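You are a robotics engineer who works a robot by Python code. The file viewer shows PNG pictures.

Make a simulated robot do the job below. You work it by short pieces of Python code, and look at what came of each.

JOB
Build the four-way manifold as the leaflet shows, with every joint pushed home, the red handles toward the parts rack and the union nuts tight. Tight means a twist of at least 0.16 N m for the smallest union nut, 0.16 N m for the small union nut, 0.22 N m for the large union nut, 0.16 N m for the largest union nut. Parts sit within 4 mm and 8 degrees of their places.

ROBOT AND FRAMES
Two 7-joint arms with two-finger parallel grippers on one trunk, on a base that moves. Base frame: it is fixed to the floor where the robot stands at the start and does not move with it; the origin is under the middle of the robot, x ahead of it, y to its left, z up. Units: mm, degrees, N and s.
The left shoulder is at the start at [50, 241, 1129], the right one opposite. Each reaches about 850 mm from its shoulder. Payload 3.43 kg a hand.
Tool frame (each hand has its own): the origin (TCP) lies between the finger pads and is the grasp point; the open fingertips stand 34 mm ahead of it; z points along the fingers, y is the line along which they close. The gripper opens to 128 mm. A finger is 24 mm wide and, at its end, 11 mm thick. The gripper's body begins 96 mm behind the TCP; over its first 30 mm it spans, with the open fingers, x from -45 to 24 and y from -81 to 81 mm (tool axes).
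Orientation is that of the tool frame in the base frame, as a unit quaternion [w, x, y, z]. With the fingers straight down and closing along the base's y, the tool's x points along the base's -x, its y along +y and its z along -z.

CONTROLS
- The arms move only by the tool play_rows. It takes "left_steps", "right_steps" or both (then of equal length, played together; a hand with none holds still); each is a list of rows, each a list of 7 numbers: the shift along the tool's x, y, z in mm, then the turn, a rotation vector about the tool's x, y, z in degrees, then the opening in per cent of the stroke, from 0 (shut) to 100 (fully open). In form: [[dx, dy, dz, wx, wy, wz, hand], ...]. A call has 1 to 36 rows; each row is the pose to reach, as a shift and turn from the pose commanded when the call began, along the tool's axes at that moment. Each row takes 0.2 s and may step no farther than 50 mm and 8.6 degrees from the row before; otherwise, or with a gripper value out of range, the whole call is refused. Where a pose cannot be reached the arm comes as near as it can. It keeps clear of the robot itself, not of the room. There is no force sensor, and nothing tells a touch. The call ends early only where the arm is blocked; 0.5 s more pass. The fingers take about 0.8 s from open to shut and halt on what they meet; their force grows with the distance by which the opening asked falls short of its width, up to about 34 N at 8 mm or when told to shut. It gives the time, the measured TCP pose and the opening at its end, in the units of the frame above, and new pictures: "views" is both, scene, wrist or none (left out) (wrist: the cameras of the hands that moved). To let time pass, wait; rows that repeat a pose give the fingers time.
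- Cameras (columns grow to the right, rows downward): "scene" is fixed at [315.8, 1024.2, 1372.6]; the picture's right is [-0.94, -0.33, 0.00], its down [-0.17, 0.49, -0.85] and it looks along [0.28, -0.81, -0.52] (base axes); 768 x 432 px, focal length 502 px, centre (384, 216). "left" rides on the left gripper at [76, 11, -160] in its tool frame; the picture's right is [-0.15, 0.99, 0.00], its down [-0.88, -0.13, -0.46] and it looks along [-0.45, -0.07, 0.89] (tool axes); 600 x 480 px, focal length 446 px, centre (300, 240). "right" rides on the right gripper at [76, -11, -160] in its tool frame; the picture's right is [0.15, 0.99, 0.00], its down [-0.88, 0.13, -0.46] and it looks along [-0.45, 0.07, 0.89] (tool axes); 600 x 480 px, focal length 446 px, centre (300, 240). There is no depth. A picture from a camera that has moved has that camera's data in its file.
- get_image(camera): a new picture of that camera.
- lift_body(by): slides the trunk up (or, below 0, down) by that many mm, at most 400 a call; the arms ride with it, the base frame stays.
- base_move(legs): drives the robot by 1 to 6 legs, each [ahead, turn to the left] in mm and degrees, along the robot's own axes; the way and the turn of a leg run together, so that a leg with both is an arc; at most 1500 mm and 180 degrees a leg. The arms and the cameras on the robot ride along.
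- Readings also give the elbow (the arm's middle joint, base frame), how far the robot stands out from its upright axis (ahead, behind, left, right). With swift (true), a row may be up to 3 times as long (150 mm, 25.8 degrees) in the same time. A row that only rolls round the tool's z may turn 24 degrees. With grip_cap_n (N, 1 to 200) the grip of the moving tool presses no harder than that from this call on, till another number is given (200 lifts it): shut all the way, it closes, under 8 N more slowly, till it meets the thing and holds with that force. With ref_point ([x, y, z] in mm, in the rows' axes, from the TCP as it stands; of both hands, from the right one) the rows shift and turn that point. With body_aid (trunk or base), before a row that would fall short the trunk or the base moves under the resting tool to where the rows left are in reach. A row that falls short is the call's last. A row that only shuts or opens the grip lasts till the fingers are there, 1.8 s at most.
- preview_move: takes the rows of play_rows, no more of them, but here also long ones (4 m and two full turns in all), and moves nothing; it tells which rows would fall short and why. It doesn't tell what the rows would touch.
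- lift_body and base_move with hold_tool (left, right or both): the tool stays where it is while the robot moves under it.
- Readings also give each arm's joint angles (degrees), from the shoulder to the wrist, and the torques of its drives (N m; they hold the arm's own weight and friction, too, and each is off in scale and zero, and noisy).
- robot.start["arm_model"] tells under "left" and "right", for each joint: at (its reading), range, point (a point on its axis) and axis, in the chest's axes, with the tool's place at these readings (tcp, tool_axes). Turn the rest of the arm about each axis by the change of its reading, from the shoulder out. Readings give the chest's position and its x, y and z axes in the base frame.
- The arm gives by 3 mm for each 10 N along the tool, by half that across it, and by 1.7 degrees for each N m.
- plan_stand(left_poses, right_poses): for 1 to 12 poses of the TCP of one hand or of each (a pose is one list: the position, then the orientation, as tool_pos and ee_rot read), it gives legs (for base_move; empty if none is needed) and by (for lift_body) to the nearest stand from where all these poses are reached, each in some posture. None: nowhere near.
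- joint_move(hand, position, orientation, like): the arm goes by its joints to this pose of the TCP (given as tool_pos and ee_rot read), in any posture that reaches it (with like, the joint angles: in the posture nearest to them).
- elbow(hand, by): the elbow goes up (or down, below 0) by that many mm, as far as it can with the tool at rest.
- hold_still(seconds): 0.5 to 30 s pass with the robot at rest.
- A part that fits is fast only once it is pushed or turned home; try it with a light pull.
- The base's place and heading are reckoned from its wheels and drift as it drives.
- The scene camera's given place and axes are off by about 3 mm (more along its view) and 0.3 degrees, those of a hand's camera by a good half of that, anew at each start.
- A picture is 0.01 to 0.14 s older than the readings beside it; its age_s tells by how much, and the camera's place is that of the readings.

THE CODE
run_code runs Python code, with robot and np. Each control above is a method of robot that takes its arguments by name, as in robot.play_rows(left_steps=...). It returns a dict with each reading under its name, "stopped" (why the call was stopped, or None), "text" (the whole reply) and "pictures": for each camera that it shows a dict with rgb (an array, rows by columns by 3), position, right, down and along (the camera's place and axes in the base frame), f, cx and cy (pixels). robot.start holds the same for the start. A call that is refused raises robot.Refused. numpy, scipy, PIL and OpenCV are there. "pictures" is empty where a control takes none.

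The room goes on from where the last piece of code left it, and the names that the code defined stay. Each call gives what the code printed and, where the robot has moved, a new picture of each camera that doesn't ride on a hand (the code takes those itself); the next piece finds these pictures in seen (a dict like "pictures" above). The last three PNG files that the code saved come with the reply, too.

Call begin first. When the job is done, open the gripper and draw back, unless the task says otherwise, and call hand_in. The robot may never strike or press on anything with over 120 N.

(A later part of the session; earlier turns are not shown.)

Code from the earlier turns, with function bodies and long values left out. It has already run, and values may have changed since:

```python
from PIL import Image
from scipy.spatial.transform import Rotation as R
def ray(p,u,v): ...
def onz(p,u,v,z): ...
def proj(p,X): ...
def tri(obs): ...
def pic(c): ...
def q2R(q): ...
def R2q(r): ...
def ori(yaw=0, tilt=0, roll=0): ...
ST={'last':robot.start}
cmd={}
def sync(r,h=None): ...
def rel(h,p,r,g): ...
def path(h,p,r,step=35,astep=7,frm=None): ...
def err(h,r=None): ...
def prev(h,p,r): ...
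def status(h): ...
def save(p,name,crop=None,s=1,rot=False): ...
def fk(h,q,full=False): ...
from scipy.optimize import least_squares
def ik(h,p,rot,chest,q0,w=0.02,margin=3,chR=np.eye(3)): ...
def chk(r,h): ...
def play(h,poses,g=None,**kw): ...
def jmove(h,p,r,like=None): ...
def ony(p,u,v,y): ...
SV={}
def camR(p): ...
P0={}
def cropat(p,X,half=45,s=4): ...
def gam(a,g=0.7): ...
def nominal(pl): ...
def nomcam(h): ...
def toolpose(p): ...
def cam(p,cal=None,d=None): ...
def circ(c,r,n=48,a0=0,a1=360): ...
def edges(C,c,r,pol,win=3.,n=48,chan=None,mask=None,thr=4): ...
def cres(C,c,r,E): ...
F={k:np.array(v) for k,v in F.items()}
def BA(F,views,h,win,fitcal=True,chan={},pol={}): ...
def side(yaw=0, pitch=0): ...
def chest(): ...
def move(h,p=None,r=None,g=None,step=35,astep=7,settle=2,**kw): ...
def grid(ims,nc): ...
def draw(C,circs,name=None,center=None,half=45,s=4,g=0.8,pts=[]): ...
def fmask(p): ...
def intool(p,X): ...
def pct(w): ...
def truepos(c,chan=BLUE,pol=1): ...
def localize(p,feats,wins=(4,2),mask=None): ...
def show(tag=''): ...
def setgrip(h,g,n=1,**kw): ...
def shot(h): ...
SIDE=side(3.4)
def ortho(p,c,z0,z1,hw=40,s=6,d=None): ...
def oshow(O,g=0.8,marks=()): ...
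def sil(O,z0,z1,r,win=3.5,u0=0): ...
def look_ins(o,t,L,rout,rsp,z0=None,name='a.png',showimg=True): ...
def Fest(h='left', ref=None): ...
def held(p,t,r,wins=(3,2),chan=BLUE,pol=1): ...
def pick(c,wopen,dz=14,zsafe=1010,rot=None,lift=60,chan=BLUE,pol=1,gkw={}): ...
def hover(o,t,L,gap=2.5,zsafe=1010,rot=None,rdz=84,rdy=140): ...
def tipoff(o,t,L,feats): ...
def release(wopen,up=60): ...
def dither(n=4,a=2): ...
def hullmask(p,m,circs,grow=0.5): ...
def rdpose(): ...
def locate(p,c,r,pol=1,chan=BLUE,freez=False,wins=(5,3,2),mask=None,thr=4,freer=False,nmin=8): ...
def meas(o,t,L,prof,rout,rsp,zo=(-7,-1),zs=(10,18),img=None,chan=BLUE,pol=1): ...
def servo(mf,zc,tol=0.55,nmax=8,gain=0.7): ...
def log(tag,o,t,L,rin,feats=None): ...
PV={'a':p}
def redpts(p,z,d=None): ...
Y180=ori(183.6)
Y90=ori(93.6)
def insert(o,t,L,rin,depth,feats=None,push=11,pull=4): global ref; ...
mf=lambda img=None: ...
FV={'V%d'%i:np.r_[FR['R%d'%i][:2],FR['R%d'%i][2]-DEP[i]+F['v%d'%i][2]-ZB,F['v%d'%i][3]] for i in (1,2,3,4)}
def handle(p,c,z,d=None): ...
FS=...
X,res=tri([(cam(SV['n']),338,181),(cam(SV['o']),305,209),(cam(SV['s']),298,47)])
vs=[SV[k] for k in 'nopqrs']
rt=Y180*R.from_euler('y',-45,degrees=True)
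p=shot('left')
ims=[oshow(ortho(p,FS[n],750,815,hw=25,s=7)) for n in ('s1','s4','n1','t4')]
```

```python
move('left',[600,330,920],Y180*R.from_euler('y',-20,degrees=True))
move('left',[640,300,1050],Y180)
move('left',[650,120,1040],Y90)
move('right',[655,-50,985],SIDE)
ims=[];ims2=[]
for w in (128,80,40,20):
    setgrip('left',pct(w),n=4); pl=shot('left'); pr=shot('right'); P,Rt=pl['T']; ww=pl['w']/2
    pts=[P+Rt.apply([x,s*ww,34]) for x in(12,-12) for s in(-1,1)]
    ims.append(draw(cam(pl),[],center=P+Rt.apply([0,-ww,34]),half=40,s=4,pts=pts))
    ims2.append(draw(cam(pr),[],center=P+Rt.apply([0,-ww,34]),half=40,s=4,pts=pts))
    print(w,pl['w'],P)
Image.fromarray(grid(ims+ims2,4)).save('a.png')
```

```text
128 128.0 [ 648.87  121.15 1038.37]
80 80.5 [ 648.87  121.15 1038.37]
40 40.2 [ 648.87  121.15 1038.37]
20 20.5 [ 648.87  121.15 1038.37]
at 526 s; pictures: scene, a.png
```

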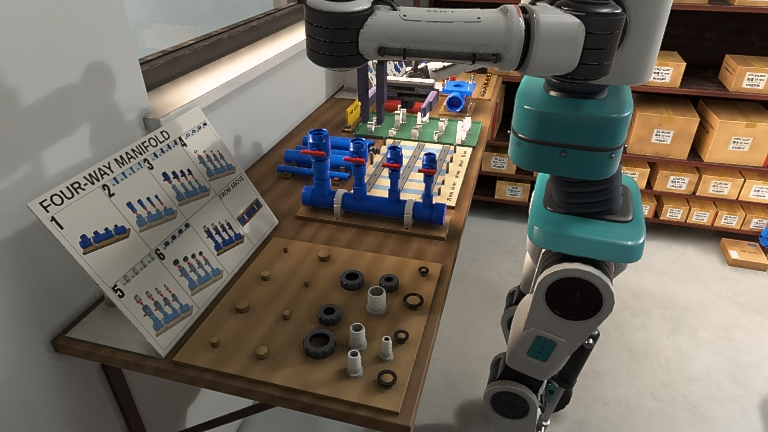

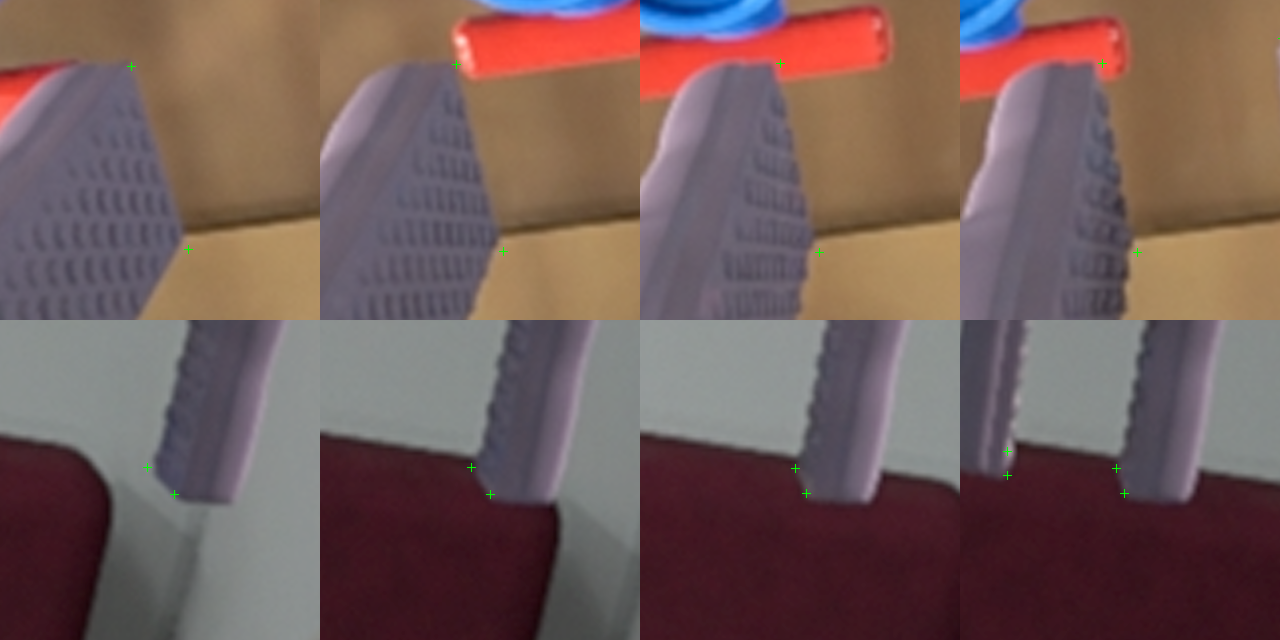

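```python
o=FV['V3']
move('left',[o[0],o[1],o[2]+60],Y90,g=pct(28))
move('right',[o[0]+20,o[1]-140,o[2]+20],SIDE)
move('left',[o[0],o[1],o[2]+44],step=3); ref=np.array(ST['last']['left_joint torques'])
for dz in (40,38,36,34,32,40,33,40,33,40,33):
    move('left',[o[0],o[1],o[2]+dz],step=1.5); pl=shot('left'); 
    X,n,e=locate(pl,o,o[3],freez=True); P,Rr,nn=localize(pl,FV)
    print(dz,'z',round(pl['T'][0][2]-o[2],2),'loc',round(P[2]-o[2],2),nn,'F',Fest(ref=ref).round(1),intool(pl,X),n)
    if dz==32: Image.fromarray(oshow(ortho(shot('right'),o,o[2]-25,o[2]+35,s=10))).save('a.png')
move('left',[o[0],o[1],o[2]+60],step=5)
```

```text
40 z 40.24 loc 39.6 3 F [ 0.1 -0.2 -0.2] [-0.03  0.98 39.83] 45
38 z 36.74 loc 37.52 3 F [ 0.2 -1.2 -1.5] [ 0.29  0.86 36.75] 45
36 z 36.71 loc 37.47 3 F [ 0.8 -2.2 -5.1] [ 0.27  0.78 36.75] 44
34 z 36.55 loc 37.34 3 F [ 1.  -1.6 -8.7] [ 0.46  0.9  36.  ] 44
32 z 36.8 loc 37.25 3 F [  0.1  -0.7 -12.8] [ 0.52  0.95 35.81] 43
40 z 39.53 loc 39.31 3 F [-0.2 -0.2 -0.6] [ 0.01  0.85 39.44] 45
33 z 37.81 loc 37.33 3 F [  0.4  -0.5 -10.8] [ 0.64  1.03 35.58] 44
40 z 38.21 loc 38.78 3 F [-0.  -0.1 -0.1] [ 0.1   1.15 39.42] 43
33 z 38.35 loc 37.35 3 F [  0.3  -0.8 -11. ] [-0.02  1.18 38.42] 46
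40 z 38.34 loc 38.35 3 F [ 0.4 -0.  -0.6] [ 0.14  0.61 38.66] 47
33 z 38.76 loc 37.31 3 F [  0.9  -2.6 -11.1] [ 0.32  0.84 38.27] 48
at 545 s; pictures: scene, a.png
```

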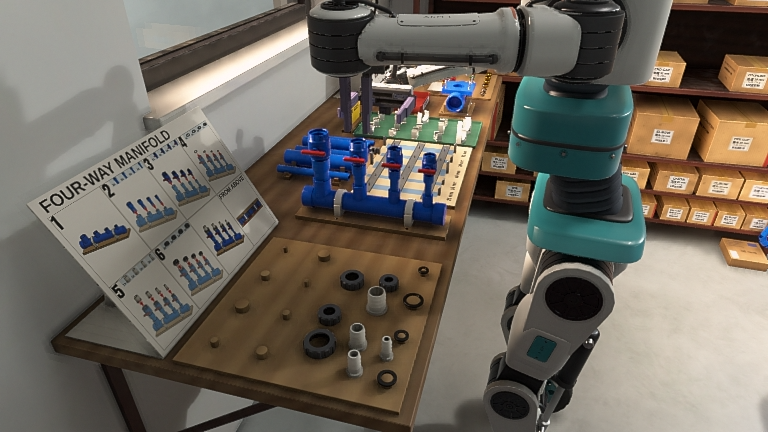

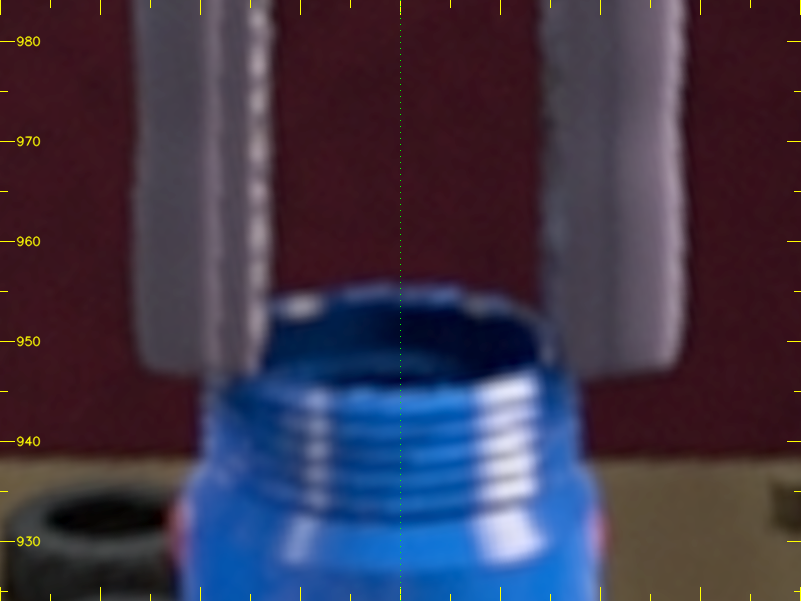

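```python
TIP=37.35
def align(feats,target,tolxy=0.5,tolz=0.4,nmax=10,gain=0.8,verbose=True):
    # bring the localised TCP to target
    for k in range(nmax):
        pl=shot('left'); P,Rr,n=localize(pl,feats); d=P-target
        if verbose: print('  align',d,n)
        if np.hypot(d[0],d[1])<tolxy and abs(d[2])<tolz: return P,pl
        if np.abs(d).max()>6: raise RuntimeError('large offset')
        move('left',cmd['left'][0]-gain*d)
    return P,pl
def over(c,zsafe,rot,wopen):
    p0=cmd['left'][0]
    if p0[2]<zsafe: move('left',[p0[0],p0[1],zsafe],settle=0)
    move('left',[c[0],c[1],max(zsafe,p0[2])],rot,g=None if wopen is None else pct(wopen),settle=0)
def seal_pre(n,rot=Y90,extra=11):
    c=FS[n]; over(c,1040,rot,2*c[3]+extra)
    move('left',[c[0],c[1],c[2]+TIP+45],step=30,settle=0)
    move('left',[c[0],c[1],c[2]+TIP+8],step=8); dither(2)
    off=rot.apply([0,0.45,0])
    tgt=np.array([c[0]+off[0],c[1]+off[1],c[2]+TIP+6]); align(FS,tgt,1,1)
    move('left',cmd['left'][0]-[0,0,6.6],step=2); tgt[2]-=6.6
    P,pl=align(FS,tgt,0.8,0.35)
    X,nn,e=locate(pl,c,c[3],chan=None); print('seal in tool',intool(pl,X),nn,e)
    return P,pl
P,pl=seal_pre('s4'); status('left')
draw(cam(pl,d=pl['d']),[(f[:3],f[3]) for f in FS.values()],'a.png',s=2)
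```

```text
PROBLEM: None ['left hand out of reach, approached as far as the arm can: row 10 (row 10: joint 4 at its end (1 is at the shoulder); short by 34.0 mm and 0.0 degrees)']
Traceback (most recent call last):
  File "code59", line 15, in over
    move('left',[c[0],c[1],max(zsafe,p0[2])],rot,g=None if wopen is None else pct(wopen),settle=0)
    ~~~~^^^^^^^^^^^^^^^^^^^^^^^^^^^^^^^^^^^^^^^^^^^^^^^^^^^^^^^^^^^^^^^^^^^^^^^^^^^^^^^^^^^^^^^^^^
  File "code19", line 6, in move
    return play(h,ps+[ps[-1]]*settle,g,**kw)
  File "code8", line 14, in play
    chk(r,h)
    ~~~^^^^^
  File "code8", line 6, in chk
    sync(r,h); raise RuntimeError('move failed')
               ^^^^^^^^^^^^^^^^^^^^^^^^^^^^^^^^^
RuntimeError: move failed
at 548 s; pictures: scene
```

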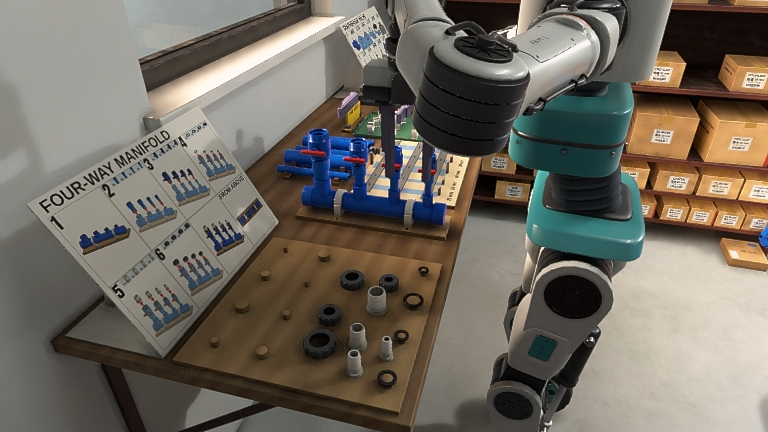

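```python
status('left')
def to_rack(c,rot,wopen,zhi=1045,zlo=890):
    p0=cmd['left'][0]
    if p0[1]<250:
        if p0[2]<zhi: move('left',[p0[0],p0[1],zhi],settle=0)
        move('left',[600,270,max(zhi,p0[2])],rot,settle=0)
    move('left',[600,310,zlo+20],rot,g=pct(wopen),settle=0)
    move('left',[c[0],c[1],zlo],rot,settle=0)
def from_rack(rot,zhi=1045,zlo=890):
    p0=cmd['left'][0]
    if p0[2]<zlo: move('left',[p0[0],p0[1],zlo],step=20,settle=0)
    move('left',[600,310,zlo+20],rot,settle=0,step=30)
    move('left',[600,270,zhi],rot,settle=0,step=30)
def seal_pre(n,rot=Y90,extra=11):
    c=FS[n]; to_rack(c,rot,2*c[3]+extra)
    move('left',[c[0],c[1],c[2]+TIP+40],step=20,settle=0)
    move('left',[c[0],c[1],c[2]+TIP+9],step=8); dither(2)
    off=rot.apply([0,0.45,0])
    tgt=np.array([c[0]+off[0],c[1]+off[1],c[2]+TIP+7]); align(FS,tgt,1,1)
    move('left',cmd['left'][0]-[0,0,7.6],step=2); tgt[2]-=7.6
    P,pl=align(FS,tgt,0.8,0.35)
    X,nn,e=locate(pl,c,c[3],chan=None); print('seal in tool',intool(pl,X),nn,e)
    return P,pl
move('left',[600,300,1040],Y90); status('left')
P,pl=seal_pre('s4'); status('left')
draw(cam(pl,d=pl['d']),[(f[:3],f[3]) for f in FS.values()],'a.png',s=2)
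```

```text
left pos [510.9, 337.0, 1042.8] err [0. 0. 0.] [0. 0. 0.] w 47.5 q [89.2, 77.8, -76.7, 144.1, -79.7, 97.3, -18.6] tq [6.42, -0.4, 4.19, -1.54, 0.19, 0.12, 0.07] elb [381.3, 607.0, 1237.2]
left pos [598.9, 297.7, 1037.7] err [-1.1 -2.3 -2.3] [-0.09  0.4  -0.04] w 47.5 q [89.2, 60.4, -80.3, 126.2, -84.6, 97.6, -19.3] tq [10.31, 0.29, 5.87, -0.63, 0.07, -0.04, 0.1] elb [466.8, 562.9, 1228.7]
  align [-1.82  0.88 -0.06] 5
  align [ 0.1   0.26 -0.16] 5
  align [-0.59 -0.77 -1.09] 4
  align [-0.12  0.5   0.98] 4
  align [ 0.33 -0.49  0.06] 4
seal in tool [-0.61 -0.3  36.61] 70 0.22
left pos [488.4, 362.2, 813.6] err [-1.09 -0.45 -2.67] [-0.01  0.16  0.05] w 47.5 q [60.5, 77.5, -104.0, 134.8, -127.0, 66.1, -19.3] tq [5.49, 3.4, 3.8, 2.54, 0.17, 0.06, 0.04] elb [367.3, 603.4, 1183.5]
at 559 s; pictures: scene, a.png
```

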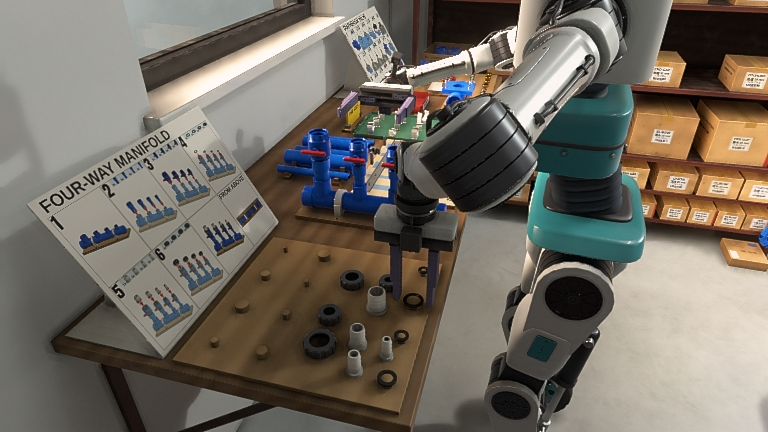

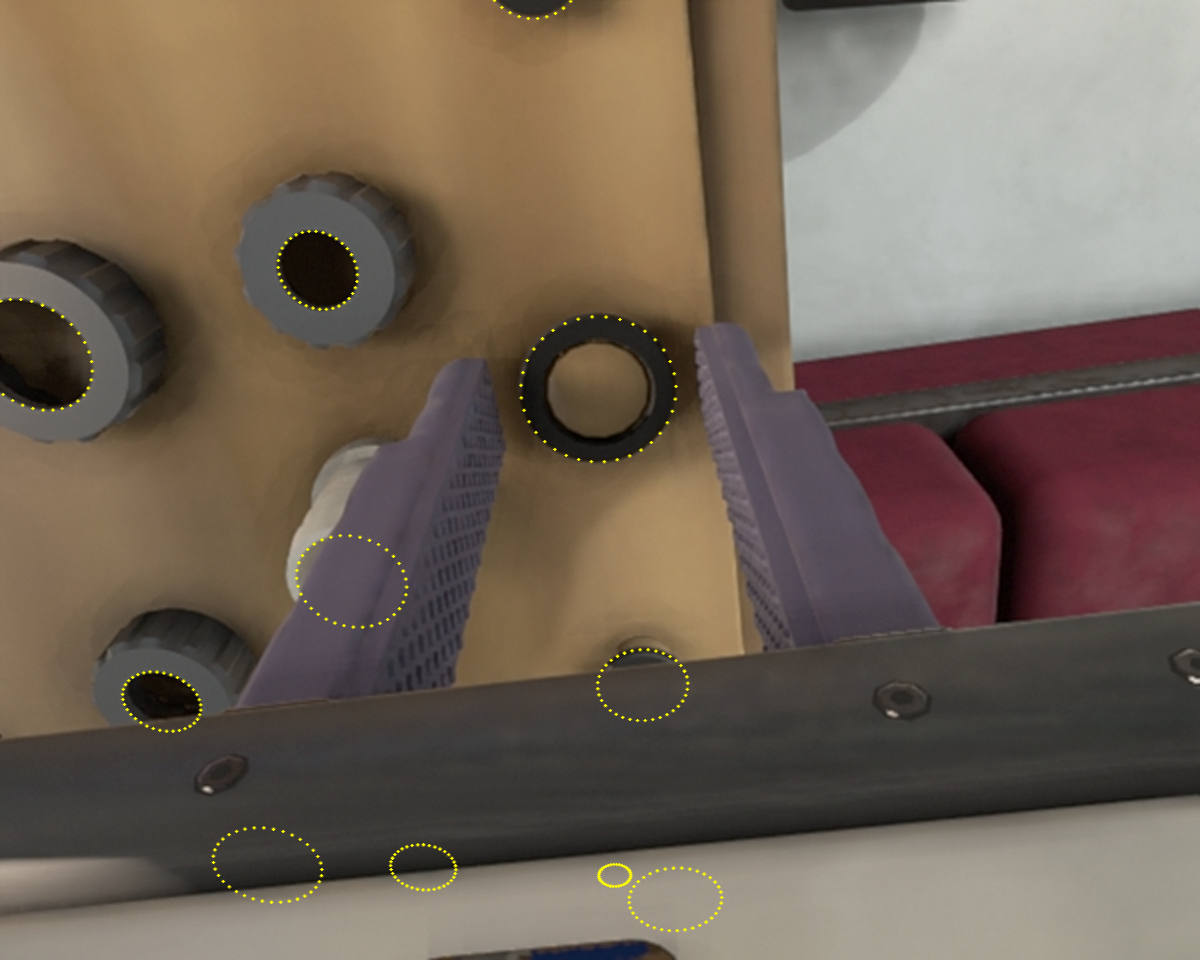

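```python
c=FS['s4']; off=Y90.apply([0,0.45,0])
P,pl=align(FS,np.array([c[0]+off[0],c[1]+off[1],776.5+TIP-0.7]),0.8,0.3)
def seal_close(c,P):
    setgrip('left',0,grip_cap_n=15); setgrip('left',0,n=3); w=ST['last']['left_grip_width']
    pl=shot('left'); P,Rr,n=localize(pl,FS); tz=P[2]-776.5
    t=held(pl,np.array([0,-.45,tz]),c[3],chan=None); print('closed',w,t); a=draw(cam(pl),[],center=pl['T'][0]+pl['T'][1].apply(t),half=70,s=4)
    move('left',cmd['left'][0]+[0,0,12],step=2)
    pl=shot('left'); t2=held(pl,t,c[3],chan=None); print('lifted',ST['last']['left_grip_width'],t2)
    X=pl['T'][0]+pl['T'][1].apply(t2); b=draw(cam(pl),[(X,c[3])],center=X,half=70,s=4)
    Image.fromarray(np.hstack([a,b])).save('a.png')
    return t2
t=seal_close(c,P)
```

```text
align [ 0.32 -0.5   1.05] 4
  align [-0.06  0.45  0.93] 4
  align [ 0.19 -0.08 -0.73] 4
  align [ 0.04 -0.08  0.41] 4
  align [-0.13 -1.02 -0.16] 4
  align [ 0.1  -0.79 -0.1 ] 4
closed 36.4 [-1.66 -0.2  35.99]
lifted 36.4 [-1.63 -0.13 35.99]
at 566 s; pictures: scene, a.png
```

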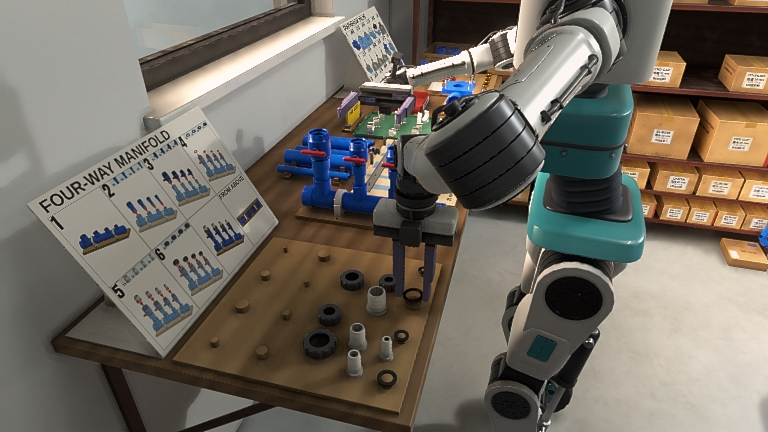

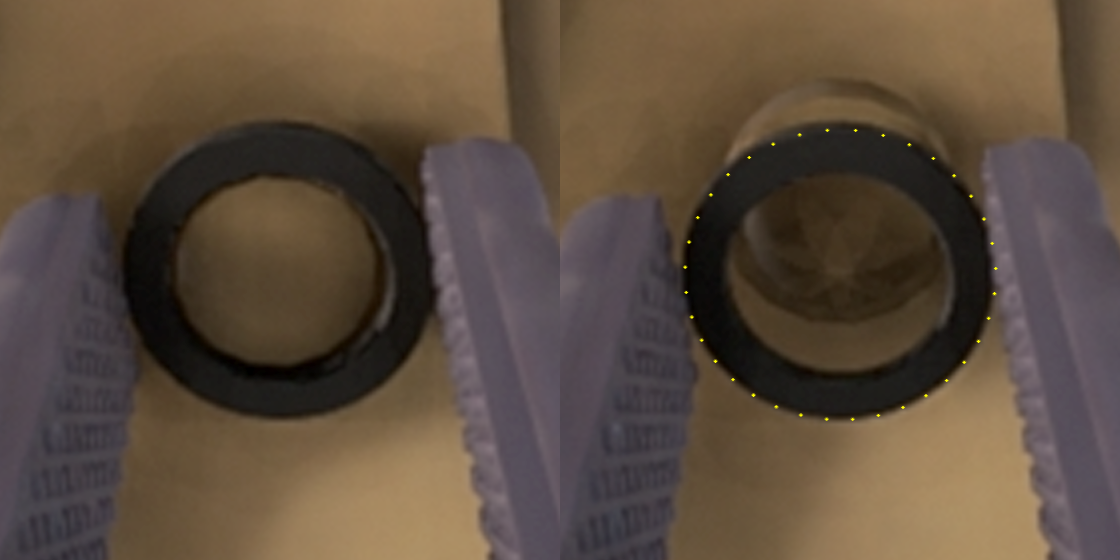

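```python
from_rack(Y90)
o=FV['V4']; t0=np.array([-0.9,-0.3,36.0]); off=Y90.apply([t0[0],t0[1],0]); tg=np.array([o[0]-off[0],o[1]-off[1],o[2]+TIP])
move('left',[tg[0],tg[1],1045],settle=0)
move('right',[o[0]+15,o[1]-130,o[2]-5],SIDE)
move('left',tg+[0,0,25],step=15,settle=0); move('left',tg+[0,0,10],step=3); dither(2)
pl=shot('left'); pr=shot('right'); P,Rr,n=localize(pl,FV); print(P-tg,n,pl['w'])
O=ortho(pr,o,o[2]-25,o[2]+35,s=10,hw=35)
Image.fromarray(np.hstack([oshow(O,g=0.6)[:600],draw(cam(pl,d=pl['d']),[(o[:3],o[3])],center=o[:3]+[0,0,5],half=60,s=5,g=0.6)])).save('a.png')
```

```text
[0.02 0.66 7.72] 2 36.4
at 576 s; pictures: scene, a.png
```

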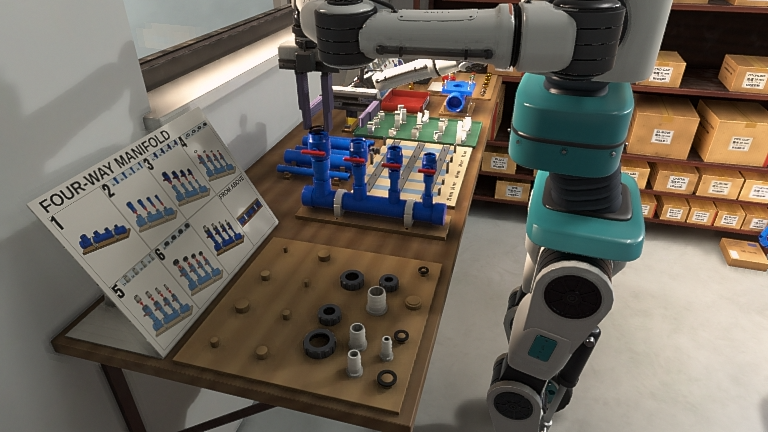

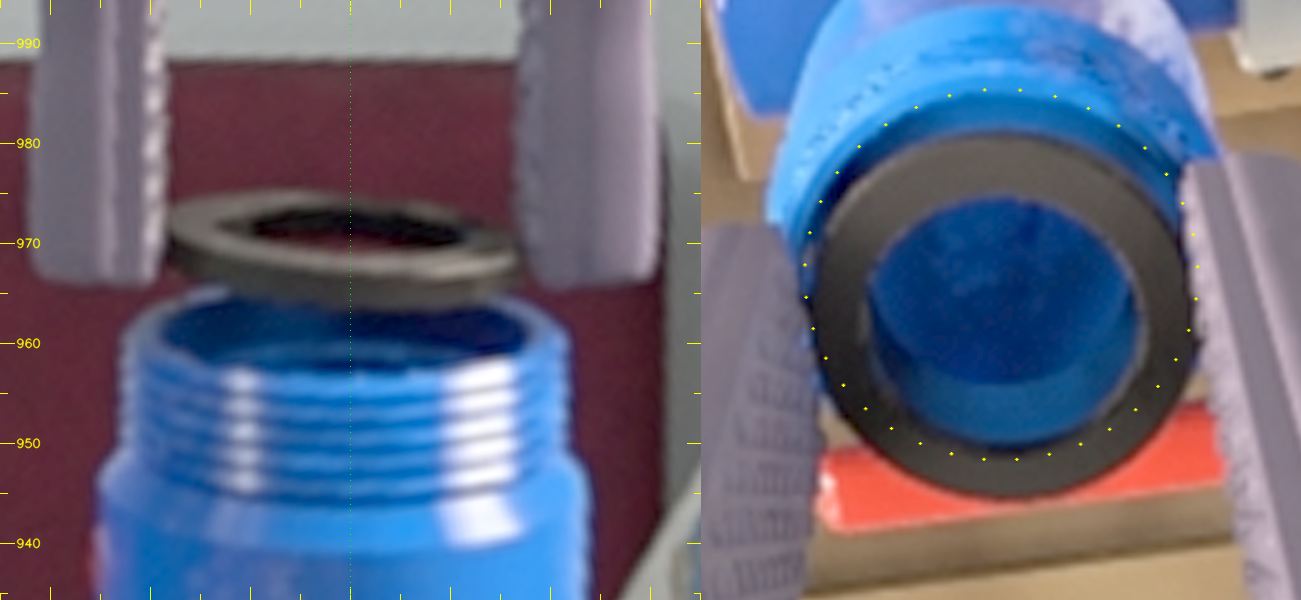

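```python
def sealfit(p,t,r,th=3.6,wins=(3,2,1.5)):
    # outer silhouette of a ring of thickness th whose mid-plane centre is t (tool frame)
    C=cam(p); P,Rt=p['T']; c=P+Rt.apply(t); m=fmask(p); v=c[:2]-C['position'][:2]; v/=np.linalg.norm(v)
    for win in wins:
        obs=[]
        for sg in(1,-1):
            cc=c+[0,0,sg*(th/2-0.4)]
            E=edges(C,cc,r,0,win,n=72,chan=(.2,.2,.6),mask=m,thr=3); E2=edges(C,cc,r,0,win,n=72,chan=(.7,.3,0),mask=m,thr=6)
            E=np.vstack([E,E2])
            d=C['along']+np.outer((E[:,0]-C['cx'])/C['f'],C['right'])+np.outer((E[:,1]-C['cy'])/C['f'],C['down'])
            X=C['position']+d*((cc[2]-C['position'][2])/d[:,2])[:,None]
            obs.append((sg,E[sg*((X[:,:2]-c[:2])@v)>0]))
        s=least_squares(lambda x:np.concatenate([cres(C,np.r_[x,c[2]+sg*(th/2-0.4)],r,E) for sg,E in obs]),c[:2],loss='cauchy',f_scale=0.4); c[:2]=s.x
    return intool(p,c),len(s.fun),round(float(np.median(np.abs(s.fun))),2)
t,n,e=sealfit(pl,np.array([-0.9,-0.3,36.3]),18.0); print(t,n,e)
def smeas(o,t,rs,img='a.png'):
    pl=shot('left'); pr=shot('right'); P,Rt=pl['T']; m=hullmask(pl,fmask(pl),[(t-[0,0,2],rs),(t+[0,0,2],rs)],grow=0.3)
    others={k:v for k,v in FV.items()}
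    Pl,Rl,n=localize(pl,others,mask=m); d=Pl+Rl.apply(t)-o[:3]
    O=ortho(pr,o,o[2]-25,o[2]+35,s=10,hw=35)
    a=sil(O,o[2]-11,o[2]-4,o[3]+2.8)
    zt=Pl[2]-TIP; b=sil(O,zt+12,zt+20,pl['w']/2+11.5,u0=a[0]+d[0],win=3)
    print('  seal-o',d,'n',n,'tipgap %.2f'%(zt-o[2]),'side',[float(x) for x in a+b],'du %.2f'%(b[0]-a[0]),'read',P+Rt.apply(t)-o[:3],'w',pl['w'])
    if img: Image.fromarray(np.hstack([oshow(O,g=0.6)[:600],draw(cam(pl,d=pl['d']),[(o[:3],o[3])],center=o[:3]+[0,0,2],half=60,s=5,g=0.6)])).save(img)
    return d,zt-o[2]
d,gap=smeas(o,t,18,None)
move('left',cmd['left'][0]-[d[0]*.6,d[1]*.6,gap-3.5],step=1.5)
d,gap=smeas(o,t,18)
```

```text
[-1.31 -0.04 36.3 ] 98 0.18
  seal-o [-0.49  0.98  8.53] n 2 tipgap 7.48 side [-0.73, 22.28, -0.71, 31.34] du 0.02 read [-0.29  0.89  8.35] w 36.4
  seal-o [-0.33  0.99  5.7 ] n 2 tipgap 4.65 side [-0.76, 22.27, -0.54, 31.32] du 0.22 read [-0.    0.49  5.72] w 36.4
at 577 s; pictures: scene, a.png
```

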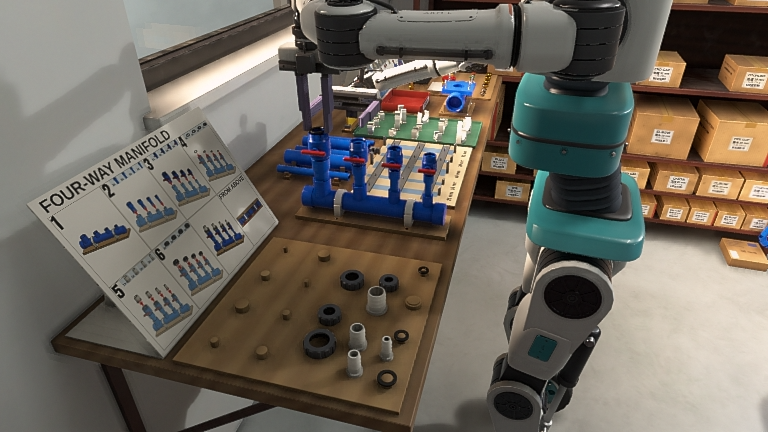

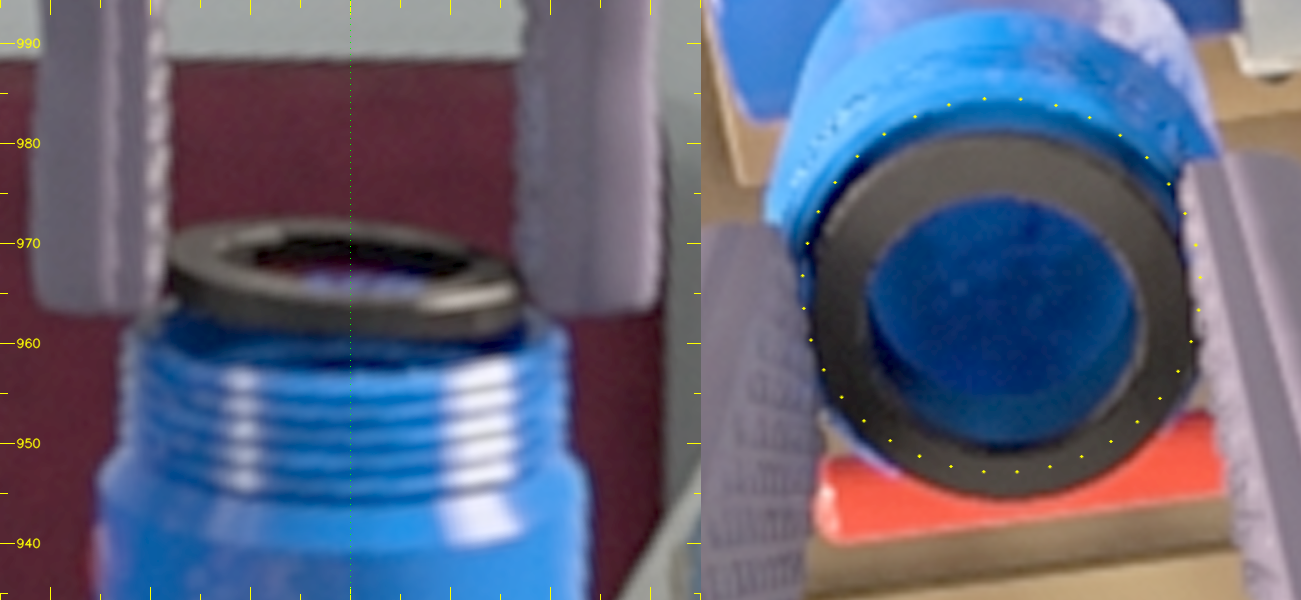

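```python
def seal_down(o,t,rs,gaps=(2.5,),tol=0.45):
    d,gap=smeas(o,t,rs,None)
    for k in range(10):
        if np.hypot(d[0],d[1])<tol and gap<3.2: break
        move('left',cmd['left'][0]-[d[0]*.8,d[1]*.8,(gap-2.3)*.8],step=1.5); d,gap=smeas(o,t,rs,None)
    move('left',cmd['left'][0]-[d[0]*.8,d[1]*.8,gap+0.2],step=1.0); d,gap=smeas(o,t,rs)
    return d,gap
d,gap=seal_down(o,t,18)
```

```text
seal-o [-0.33  1.    5.68] n 2 tipgap 4.63 side [-0.76, 22.27, -0.53, 31.32] du 0.23 read [-0.    0.49  5.72] w 36.4
  seal-o [-0.52  0.86  2.93] n 2 tipgap 1.88 side [-0.4, 22.28, -0.25, 31.33] du 0.15 read [-0.34  0.5   2.51] w 36.4
  seal-o [-0.68 -1.    3.61] n 1 tipgap 2.56 side [-0.3, 22.27, -0.66, 31.55] du -0.36 read [-0.67 -1.58  2.35] w 36.4
  seal-o [0.36 0.55 2.74] n 2 tipgap 1.69 side [-0.38, 22.22, 0.56, 31.32] du 0.94 read [1.13 0.77 2.85] w 36.4
  seal-o [-0.12 -0.95  3.32] n 1 tipgap 2.27 side [-0.71, 22.25, -0.61, 31.49] du 0.10 read [ 0.65 -0.81  2.2 ] w 36.4
  seal-o [-0.59  0.46  1.72] n 2 tipgap 0.67 side [-0.34, 22.26, -0.29, 31.42] du 0.05 read [-0.63  0.39  1.72] w 36.4
  seal-o [ 0.46 -0.52  5.02] n 1 tipgap 3.97 side [-0.37, 22.27, 0.38, 31.42] du 0.75 read [0.12 0.14 4.63] w 36.4
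  seal-o [0.05 0.87 3.46] n 2 tipgap 2.41 side [0.01, 22.27, 0.67, 31.3] du 0.66 read [-0.06  0.35  3.36] w 36.4
  seal-o [ 0.67 -0.3   4.37] n 1 tipgap 3.32 side [-0.32, 22.29, 0.51, 31.36] du 0.83 read [ 0.35 -0.42  3.78] w 36.4
  seal-o [-0.62  0.57  3.93] n 1 tipgap 2.88 side [-0.45, 22.27, -0.76, 31.38] du -0.31 read [-0.39  0.32  2.54] w 36.4
  seal-o [-0.45 -0.54  2.9 ] n 1 tipgap 1.85 side [-0.56, 22.26, -0.67, 31.47] du -0.11 read [-0.01 -0.58  1.81] w 36.4
  seal-o [-0.22 -0.02  1.4 ] n 2 tipgap 0.35 side [-0.12, 22.23, 0.21, 31.44] du 0.33 read [0.16 0.06 1.38] w 36.4
at 586 s; pictures: scene, a.png
```

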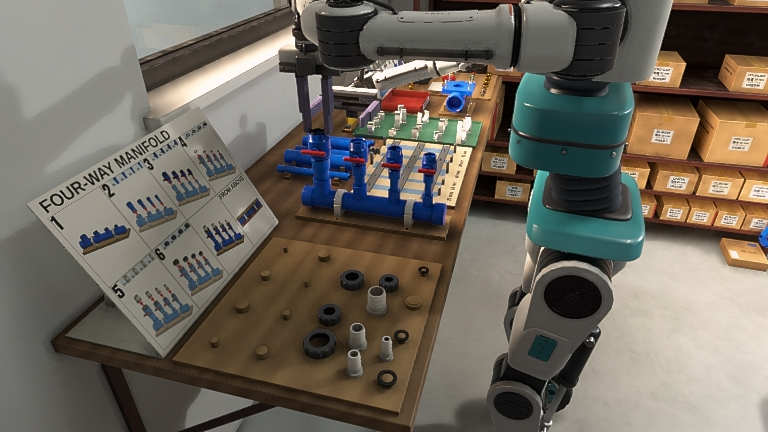

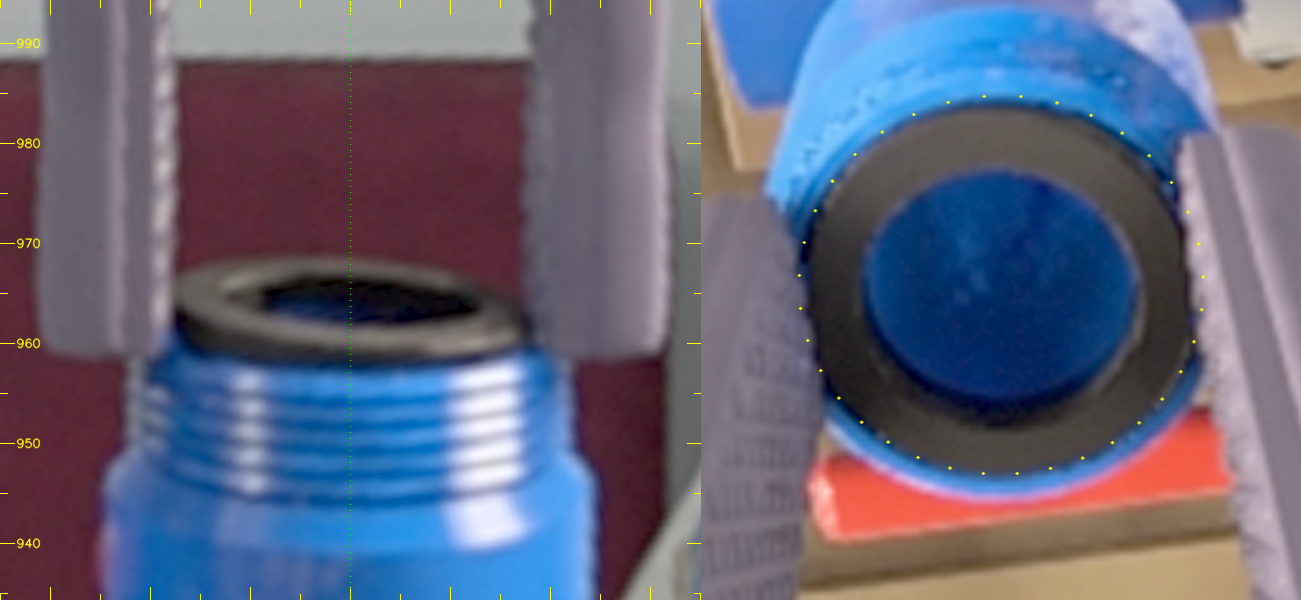

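```python
setgrip('left',pct(44),n=3)
move('left',cmd['left'][0]+[0,0,15],step=3)
def look_top(o,name='a.png',dz=0):
    pl=shot('left'); pr=shot('right'); localize(pl,FV)
    O=ortho(pr,o,o[2]-25+dz,o[2]+35+dz,s=10,hw=35)
    Image.fromarray(np.hstack([oshow(O,g=0.6)[:600],draw(cam(pl,d=pl['d']),[],center=o[:3]+[0,0,dz],half=60,s=5,g=0.6)])).save(name)
    return pl,pr
pl,pr=look_top(o)
```

```text
at 588 s; pictures: scene, a.png
```

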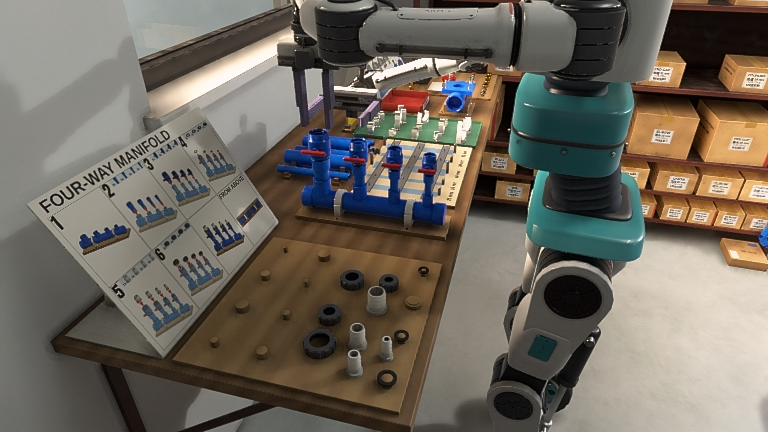

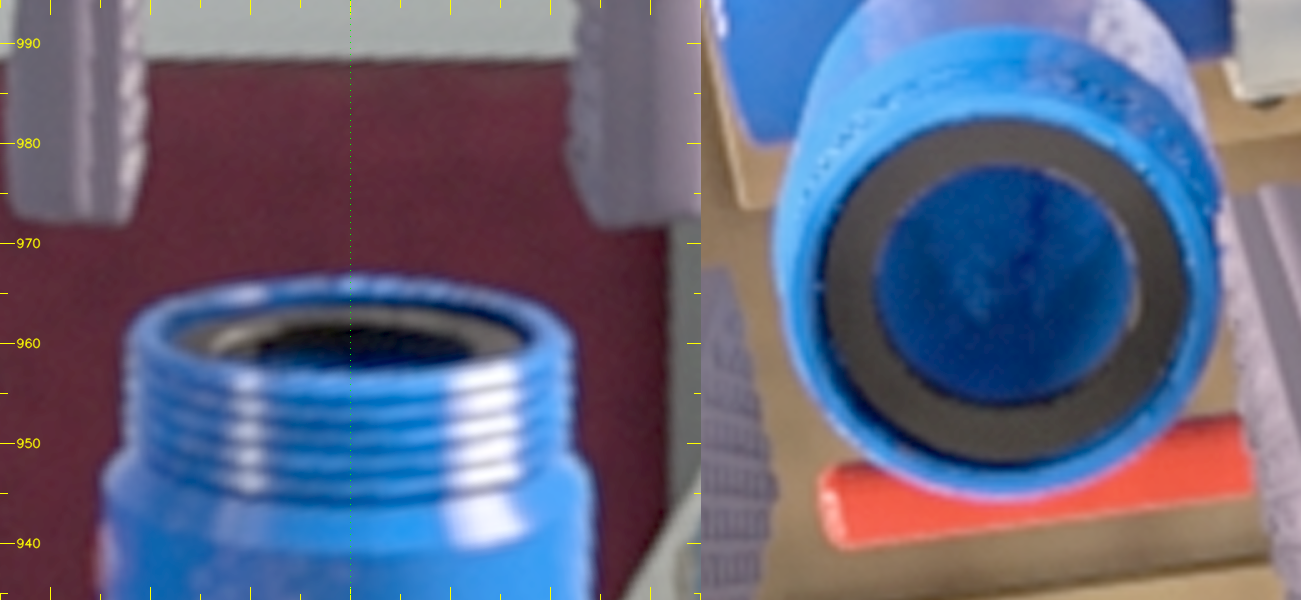

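```python
def seal_pre(n,rot=Y90,extra=11,dep=1.3):
    c=FS[n]; to_rack(c,rot,2*c[3]+extra)
    move('left',[c[0],c[1],776.5+TIP+40],step=20,settle=0)
    move('left',[c[0],c[1],776.5+TIP+34],step=3); dither(2)
    off=rot.apply([0,0.3,0])
    tgt=np.array([c[0]+off[0],c[1]+off[1],776.5+TIP+34]); align(FS,tgt,1.2,1.5)
    tgt[2]-=28; move('left',cmd['left'][0]-[0,0,28],step=3); align(FS,tgt,1,1)
    move('left',cmd['left'][0]-[0,0,6+dep],step=2); tgt[2]-=6+dep
    P,pl=align(FS,tgt,0.8,0.4,gain=0.6)
    return P,pl
FS.pop('s4')
c=FS['s3']; P,pl=seal_pre('s3',extra=10); status('left')
draw(cam(pl,d=pl['d']),[(f[:3],f[3]) for f in FS.values()],'b.png',s=2)
t=seal_close(c,P)
```

```text
align [-2.75 -0.07 -1.77] 5
  align [ 0.74  0.67 -0.85] 5
  align [-0.2  -0.56 -0.27] 5
  align [0.06 0.03 0.09] 5
left pos [476.9, 542.1, 812.3] err [-1.8  -0.41 -1.67] [-0.17  0.16  0.05] w 40.2 q [63.5, 100.7, -106.3, 117.4, -107.6, 50.7, -63.2] tq [2.71, 5.07, 4.51, 0.64, 0.15, 0.09, 0.07] elb [259.6, 617.7, 1242.9]
closed 29.4 [-0.4  -0.7  36.08]
lifted 29.4 [-0.3  -0.66 36.08]
at 606 s; pictures: scene, b.png, a.png
```

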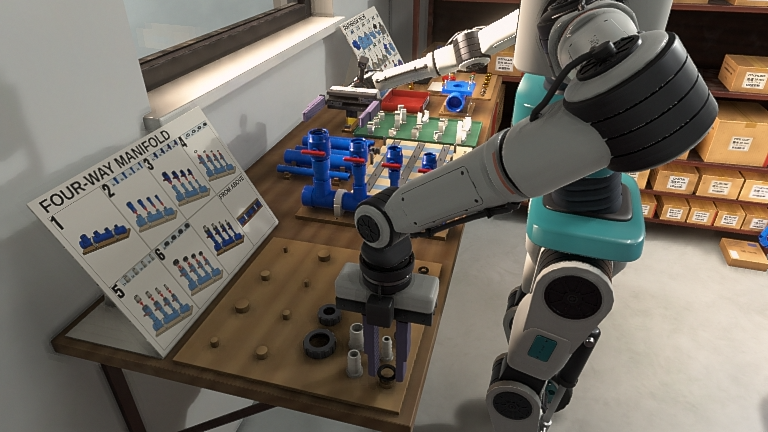

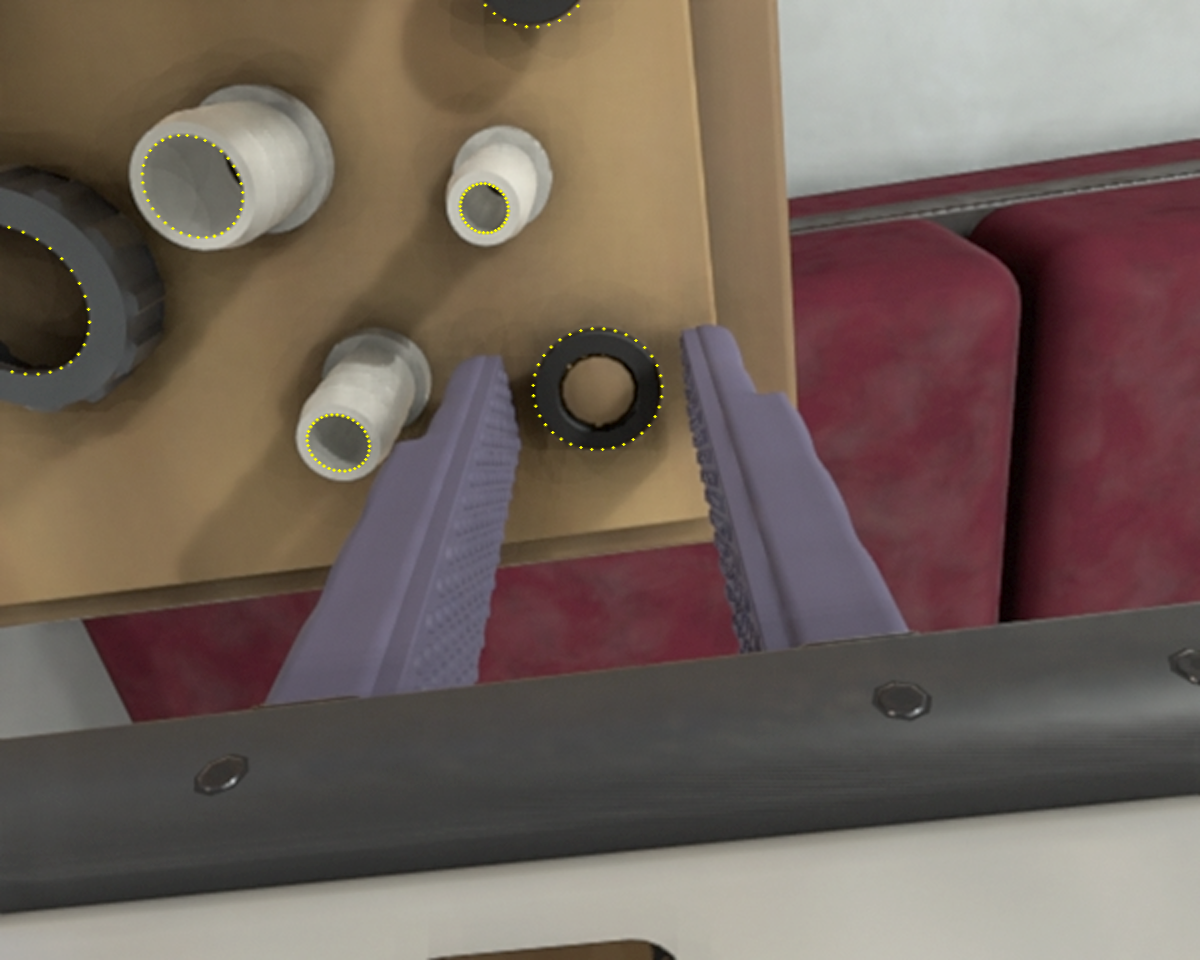

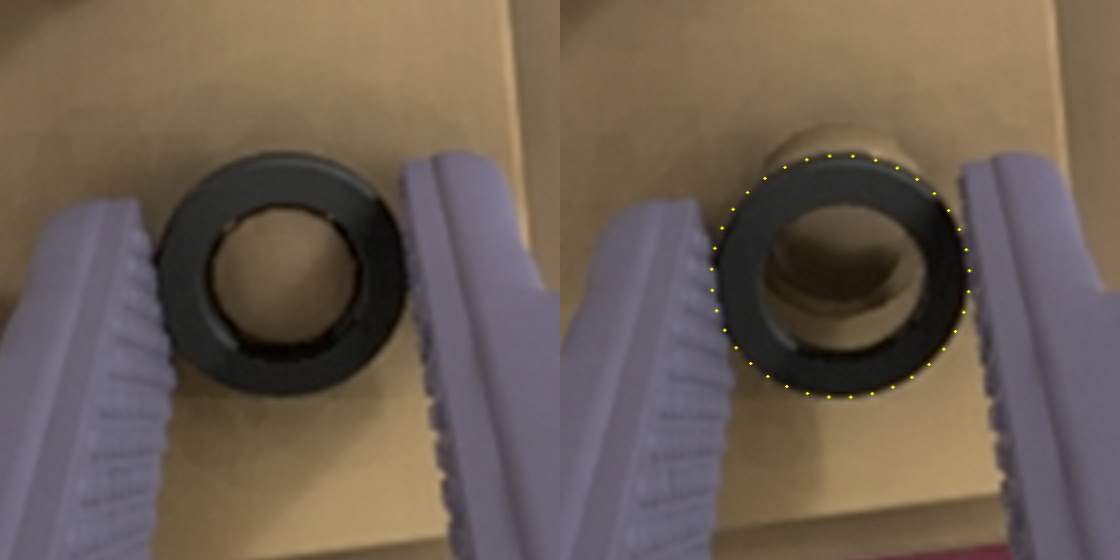

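```python
def seal_carry(o,t0,rs):
    from_rack(Y90)
    off=Y90.apply([t0[0],t0[1],0]); tg=np.array([o[0]-off[0],o[1]-off[1],o[2]+TIP])
    move('left',[tg[0],tg[1],1045],settle=0)
    move('right',[o[0]+15,o[1]-130,o[2]-5],SIDE)
    move('left',tg+[0,0,25],step=15,settle=0); move('left',tg+[0,0,10],step=3); dither(2)
    pl=shot('left'); t,n,e=sealfit(pl,t0,rs); print('in hand',t,n,e,pl['w'])
    smeas(o,t,rs,'b.png')
    return t
def seal_down(o,t,rs,tol=0.5,gain=0.6):
    d,gap=smeas(o,t,rs,None)
    for k in range(10):
        if np.hypot(d[0],d[1])<tol and gap<3.2: break
        move('left',cmd['left'][0]-[d[0]*gain,d[1]*gain,(gap-2.3)*.8],step=1.5); d,gap=smeas(o,t,rs,None)
    move('left',cmd['left'][0]-[d[0]*gain,d[1]*gain,gap+0.2],step=1.0); d,gap=smeas(o,t,rs)
    return d,gap
FS.pop('s3')
o=FV['V3']; t=seal_carry(o,t,14.6); d,gap=seal_down(o,t,14.6)
```

```text
in hand [-0.19 -0.52 36.08] 96 0.32 29.4
  seal-o [-0.84  0.47  7.94] n 3 tipgap 6.67 side [-2.44, 18.7, -2.71, 27.75] du -0.27 read [0.47 0.56 7.96] w 29.4
  seal-o [-0.84  0.46  7.93] n 3 tipgap 6.67 side [-2.45, 18.71, -2.7, 27.75] du -0.25 read [0.47 0.56 7.96] w 29.4
  seal-o [-1.84  0.17  4.99] n 2 tipgap 3.72 side [-2.35, 18.69, -3.56, 27.77] du -1.21 read [-0.43  0.    4.96] w 29.4
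  seal-o [-0.99  0.44  4.01] n 2 tipgap 2.75 side [-2.31, 18.69, -2.61, 27.74] du -0.30 read [-0.25 -0.28  4.6 ] w 29.4
  seal-o [ 0.28 -0.18  3.9 ] n 2 tipgap 2.63 side [-2.02, 18.69, -1.07, 27.81] du 0.95 read [0.88 0.11 3.19] w 29.4
  seal-o [ 0.42 -0.54  1.29] n 2 tipgap 0.03 side [-1.99, 18.71, -0.98, 27.85] du 1.01 read [ 0.86 -0.94  1.06] w 29.4
at 621 s; pictures: scene, b.png, a.png
```

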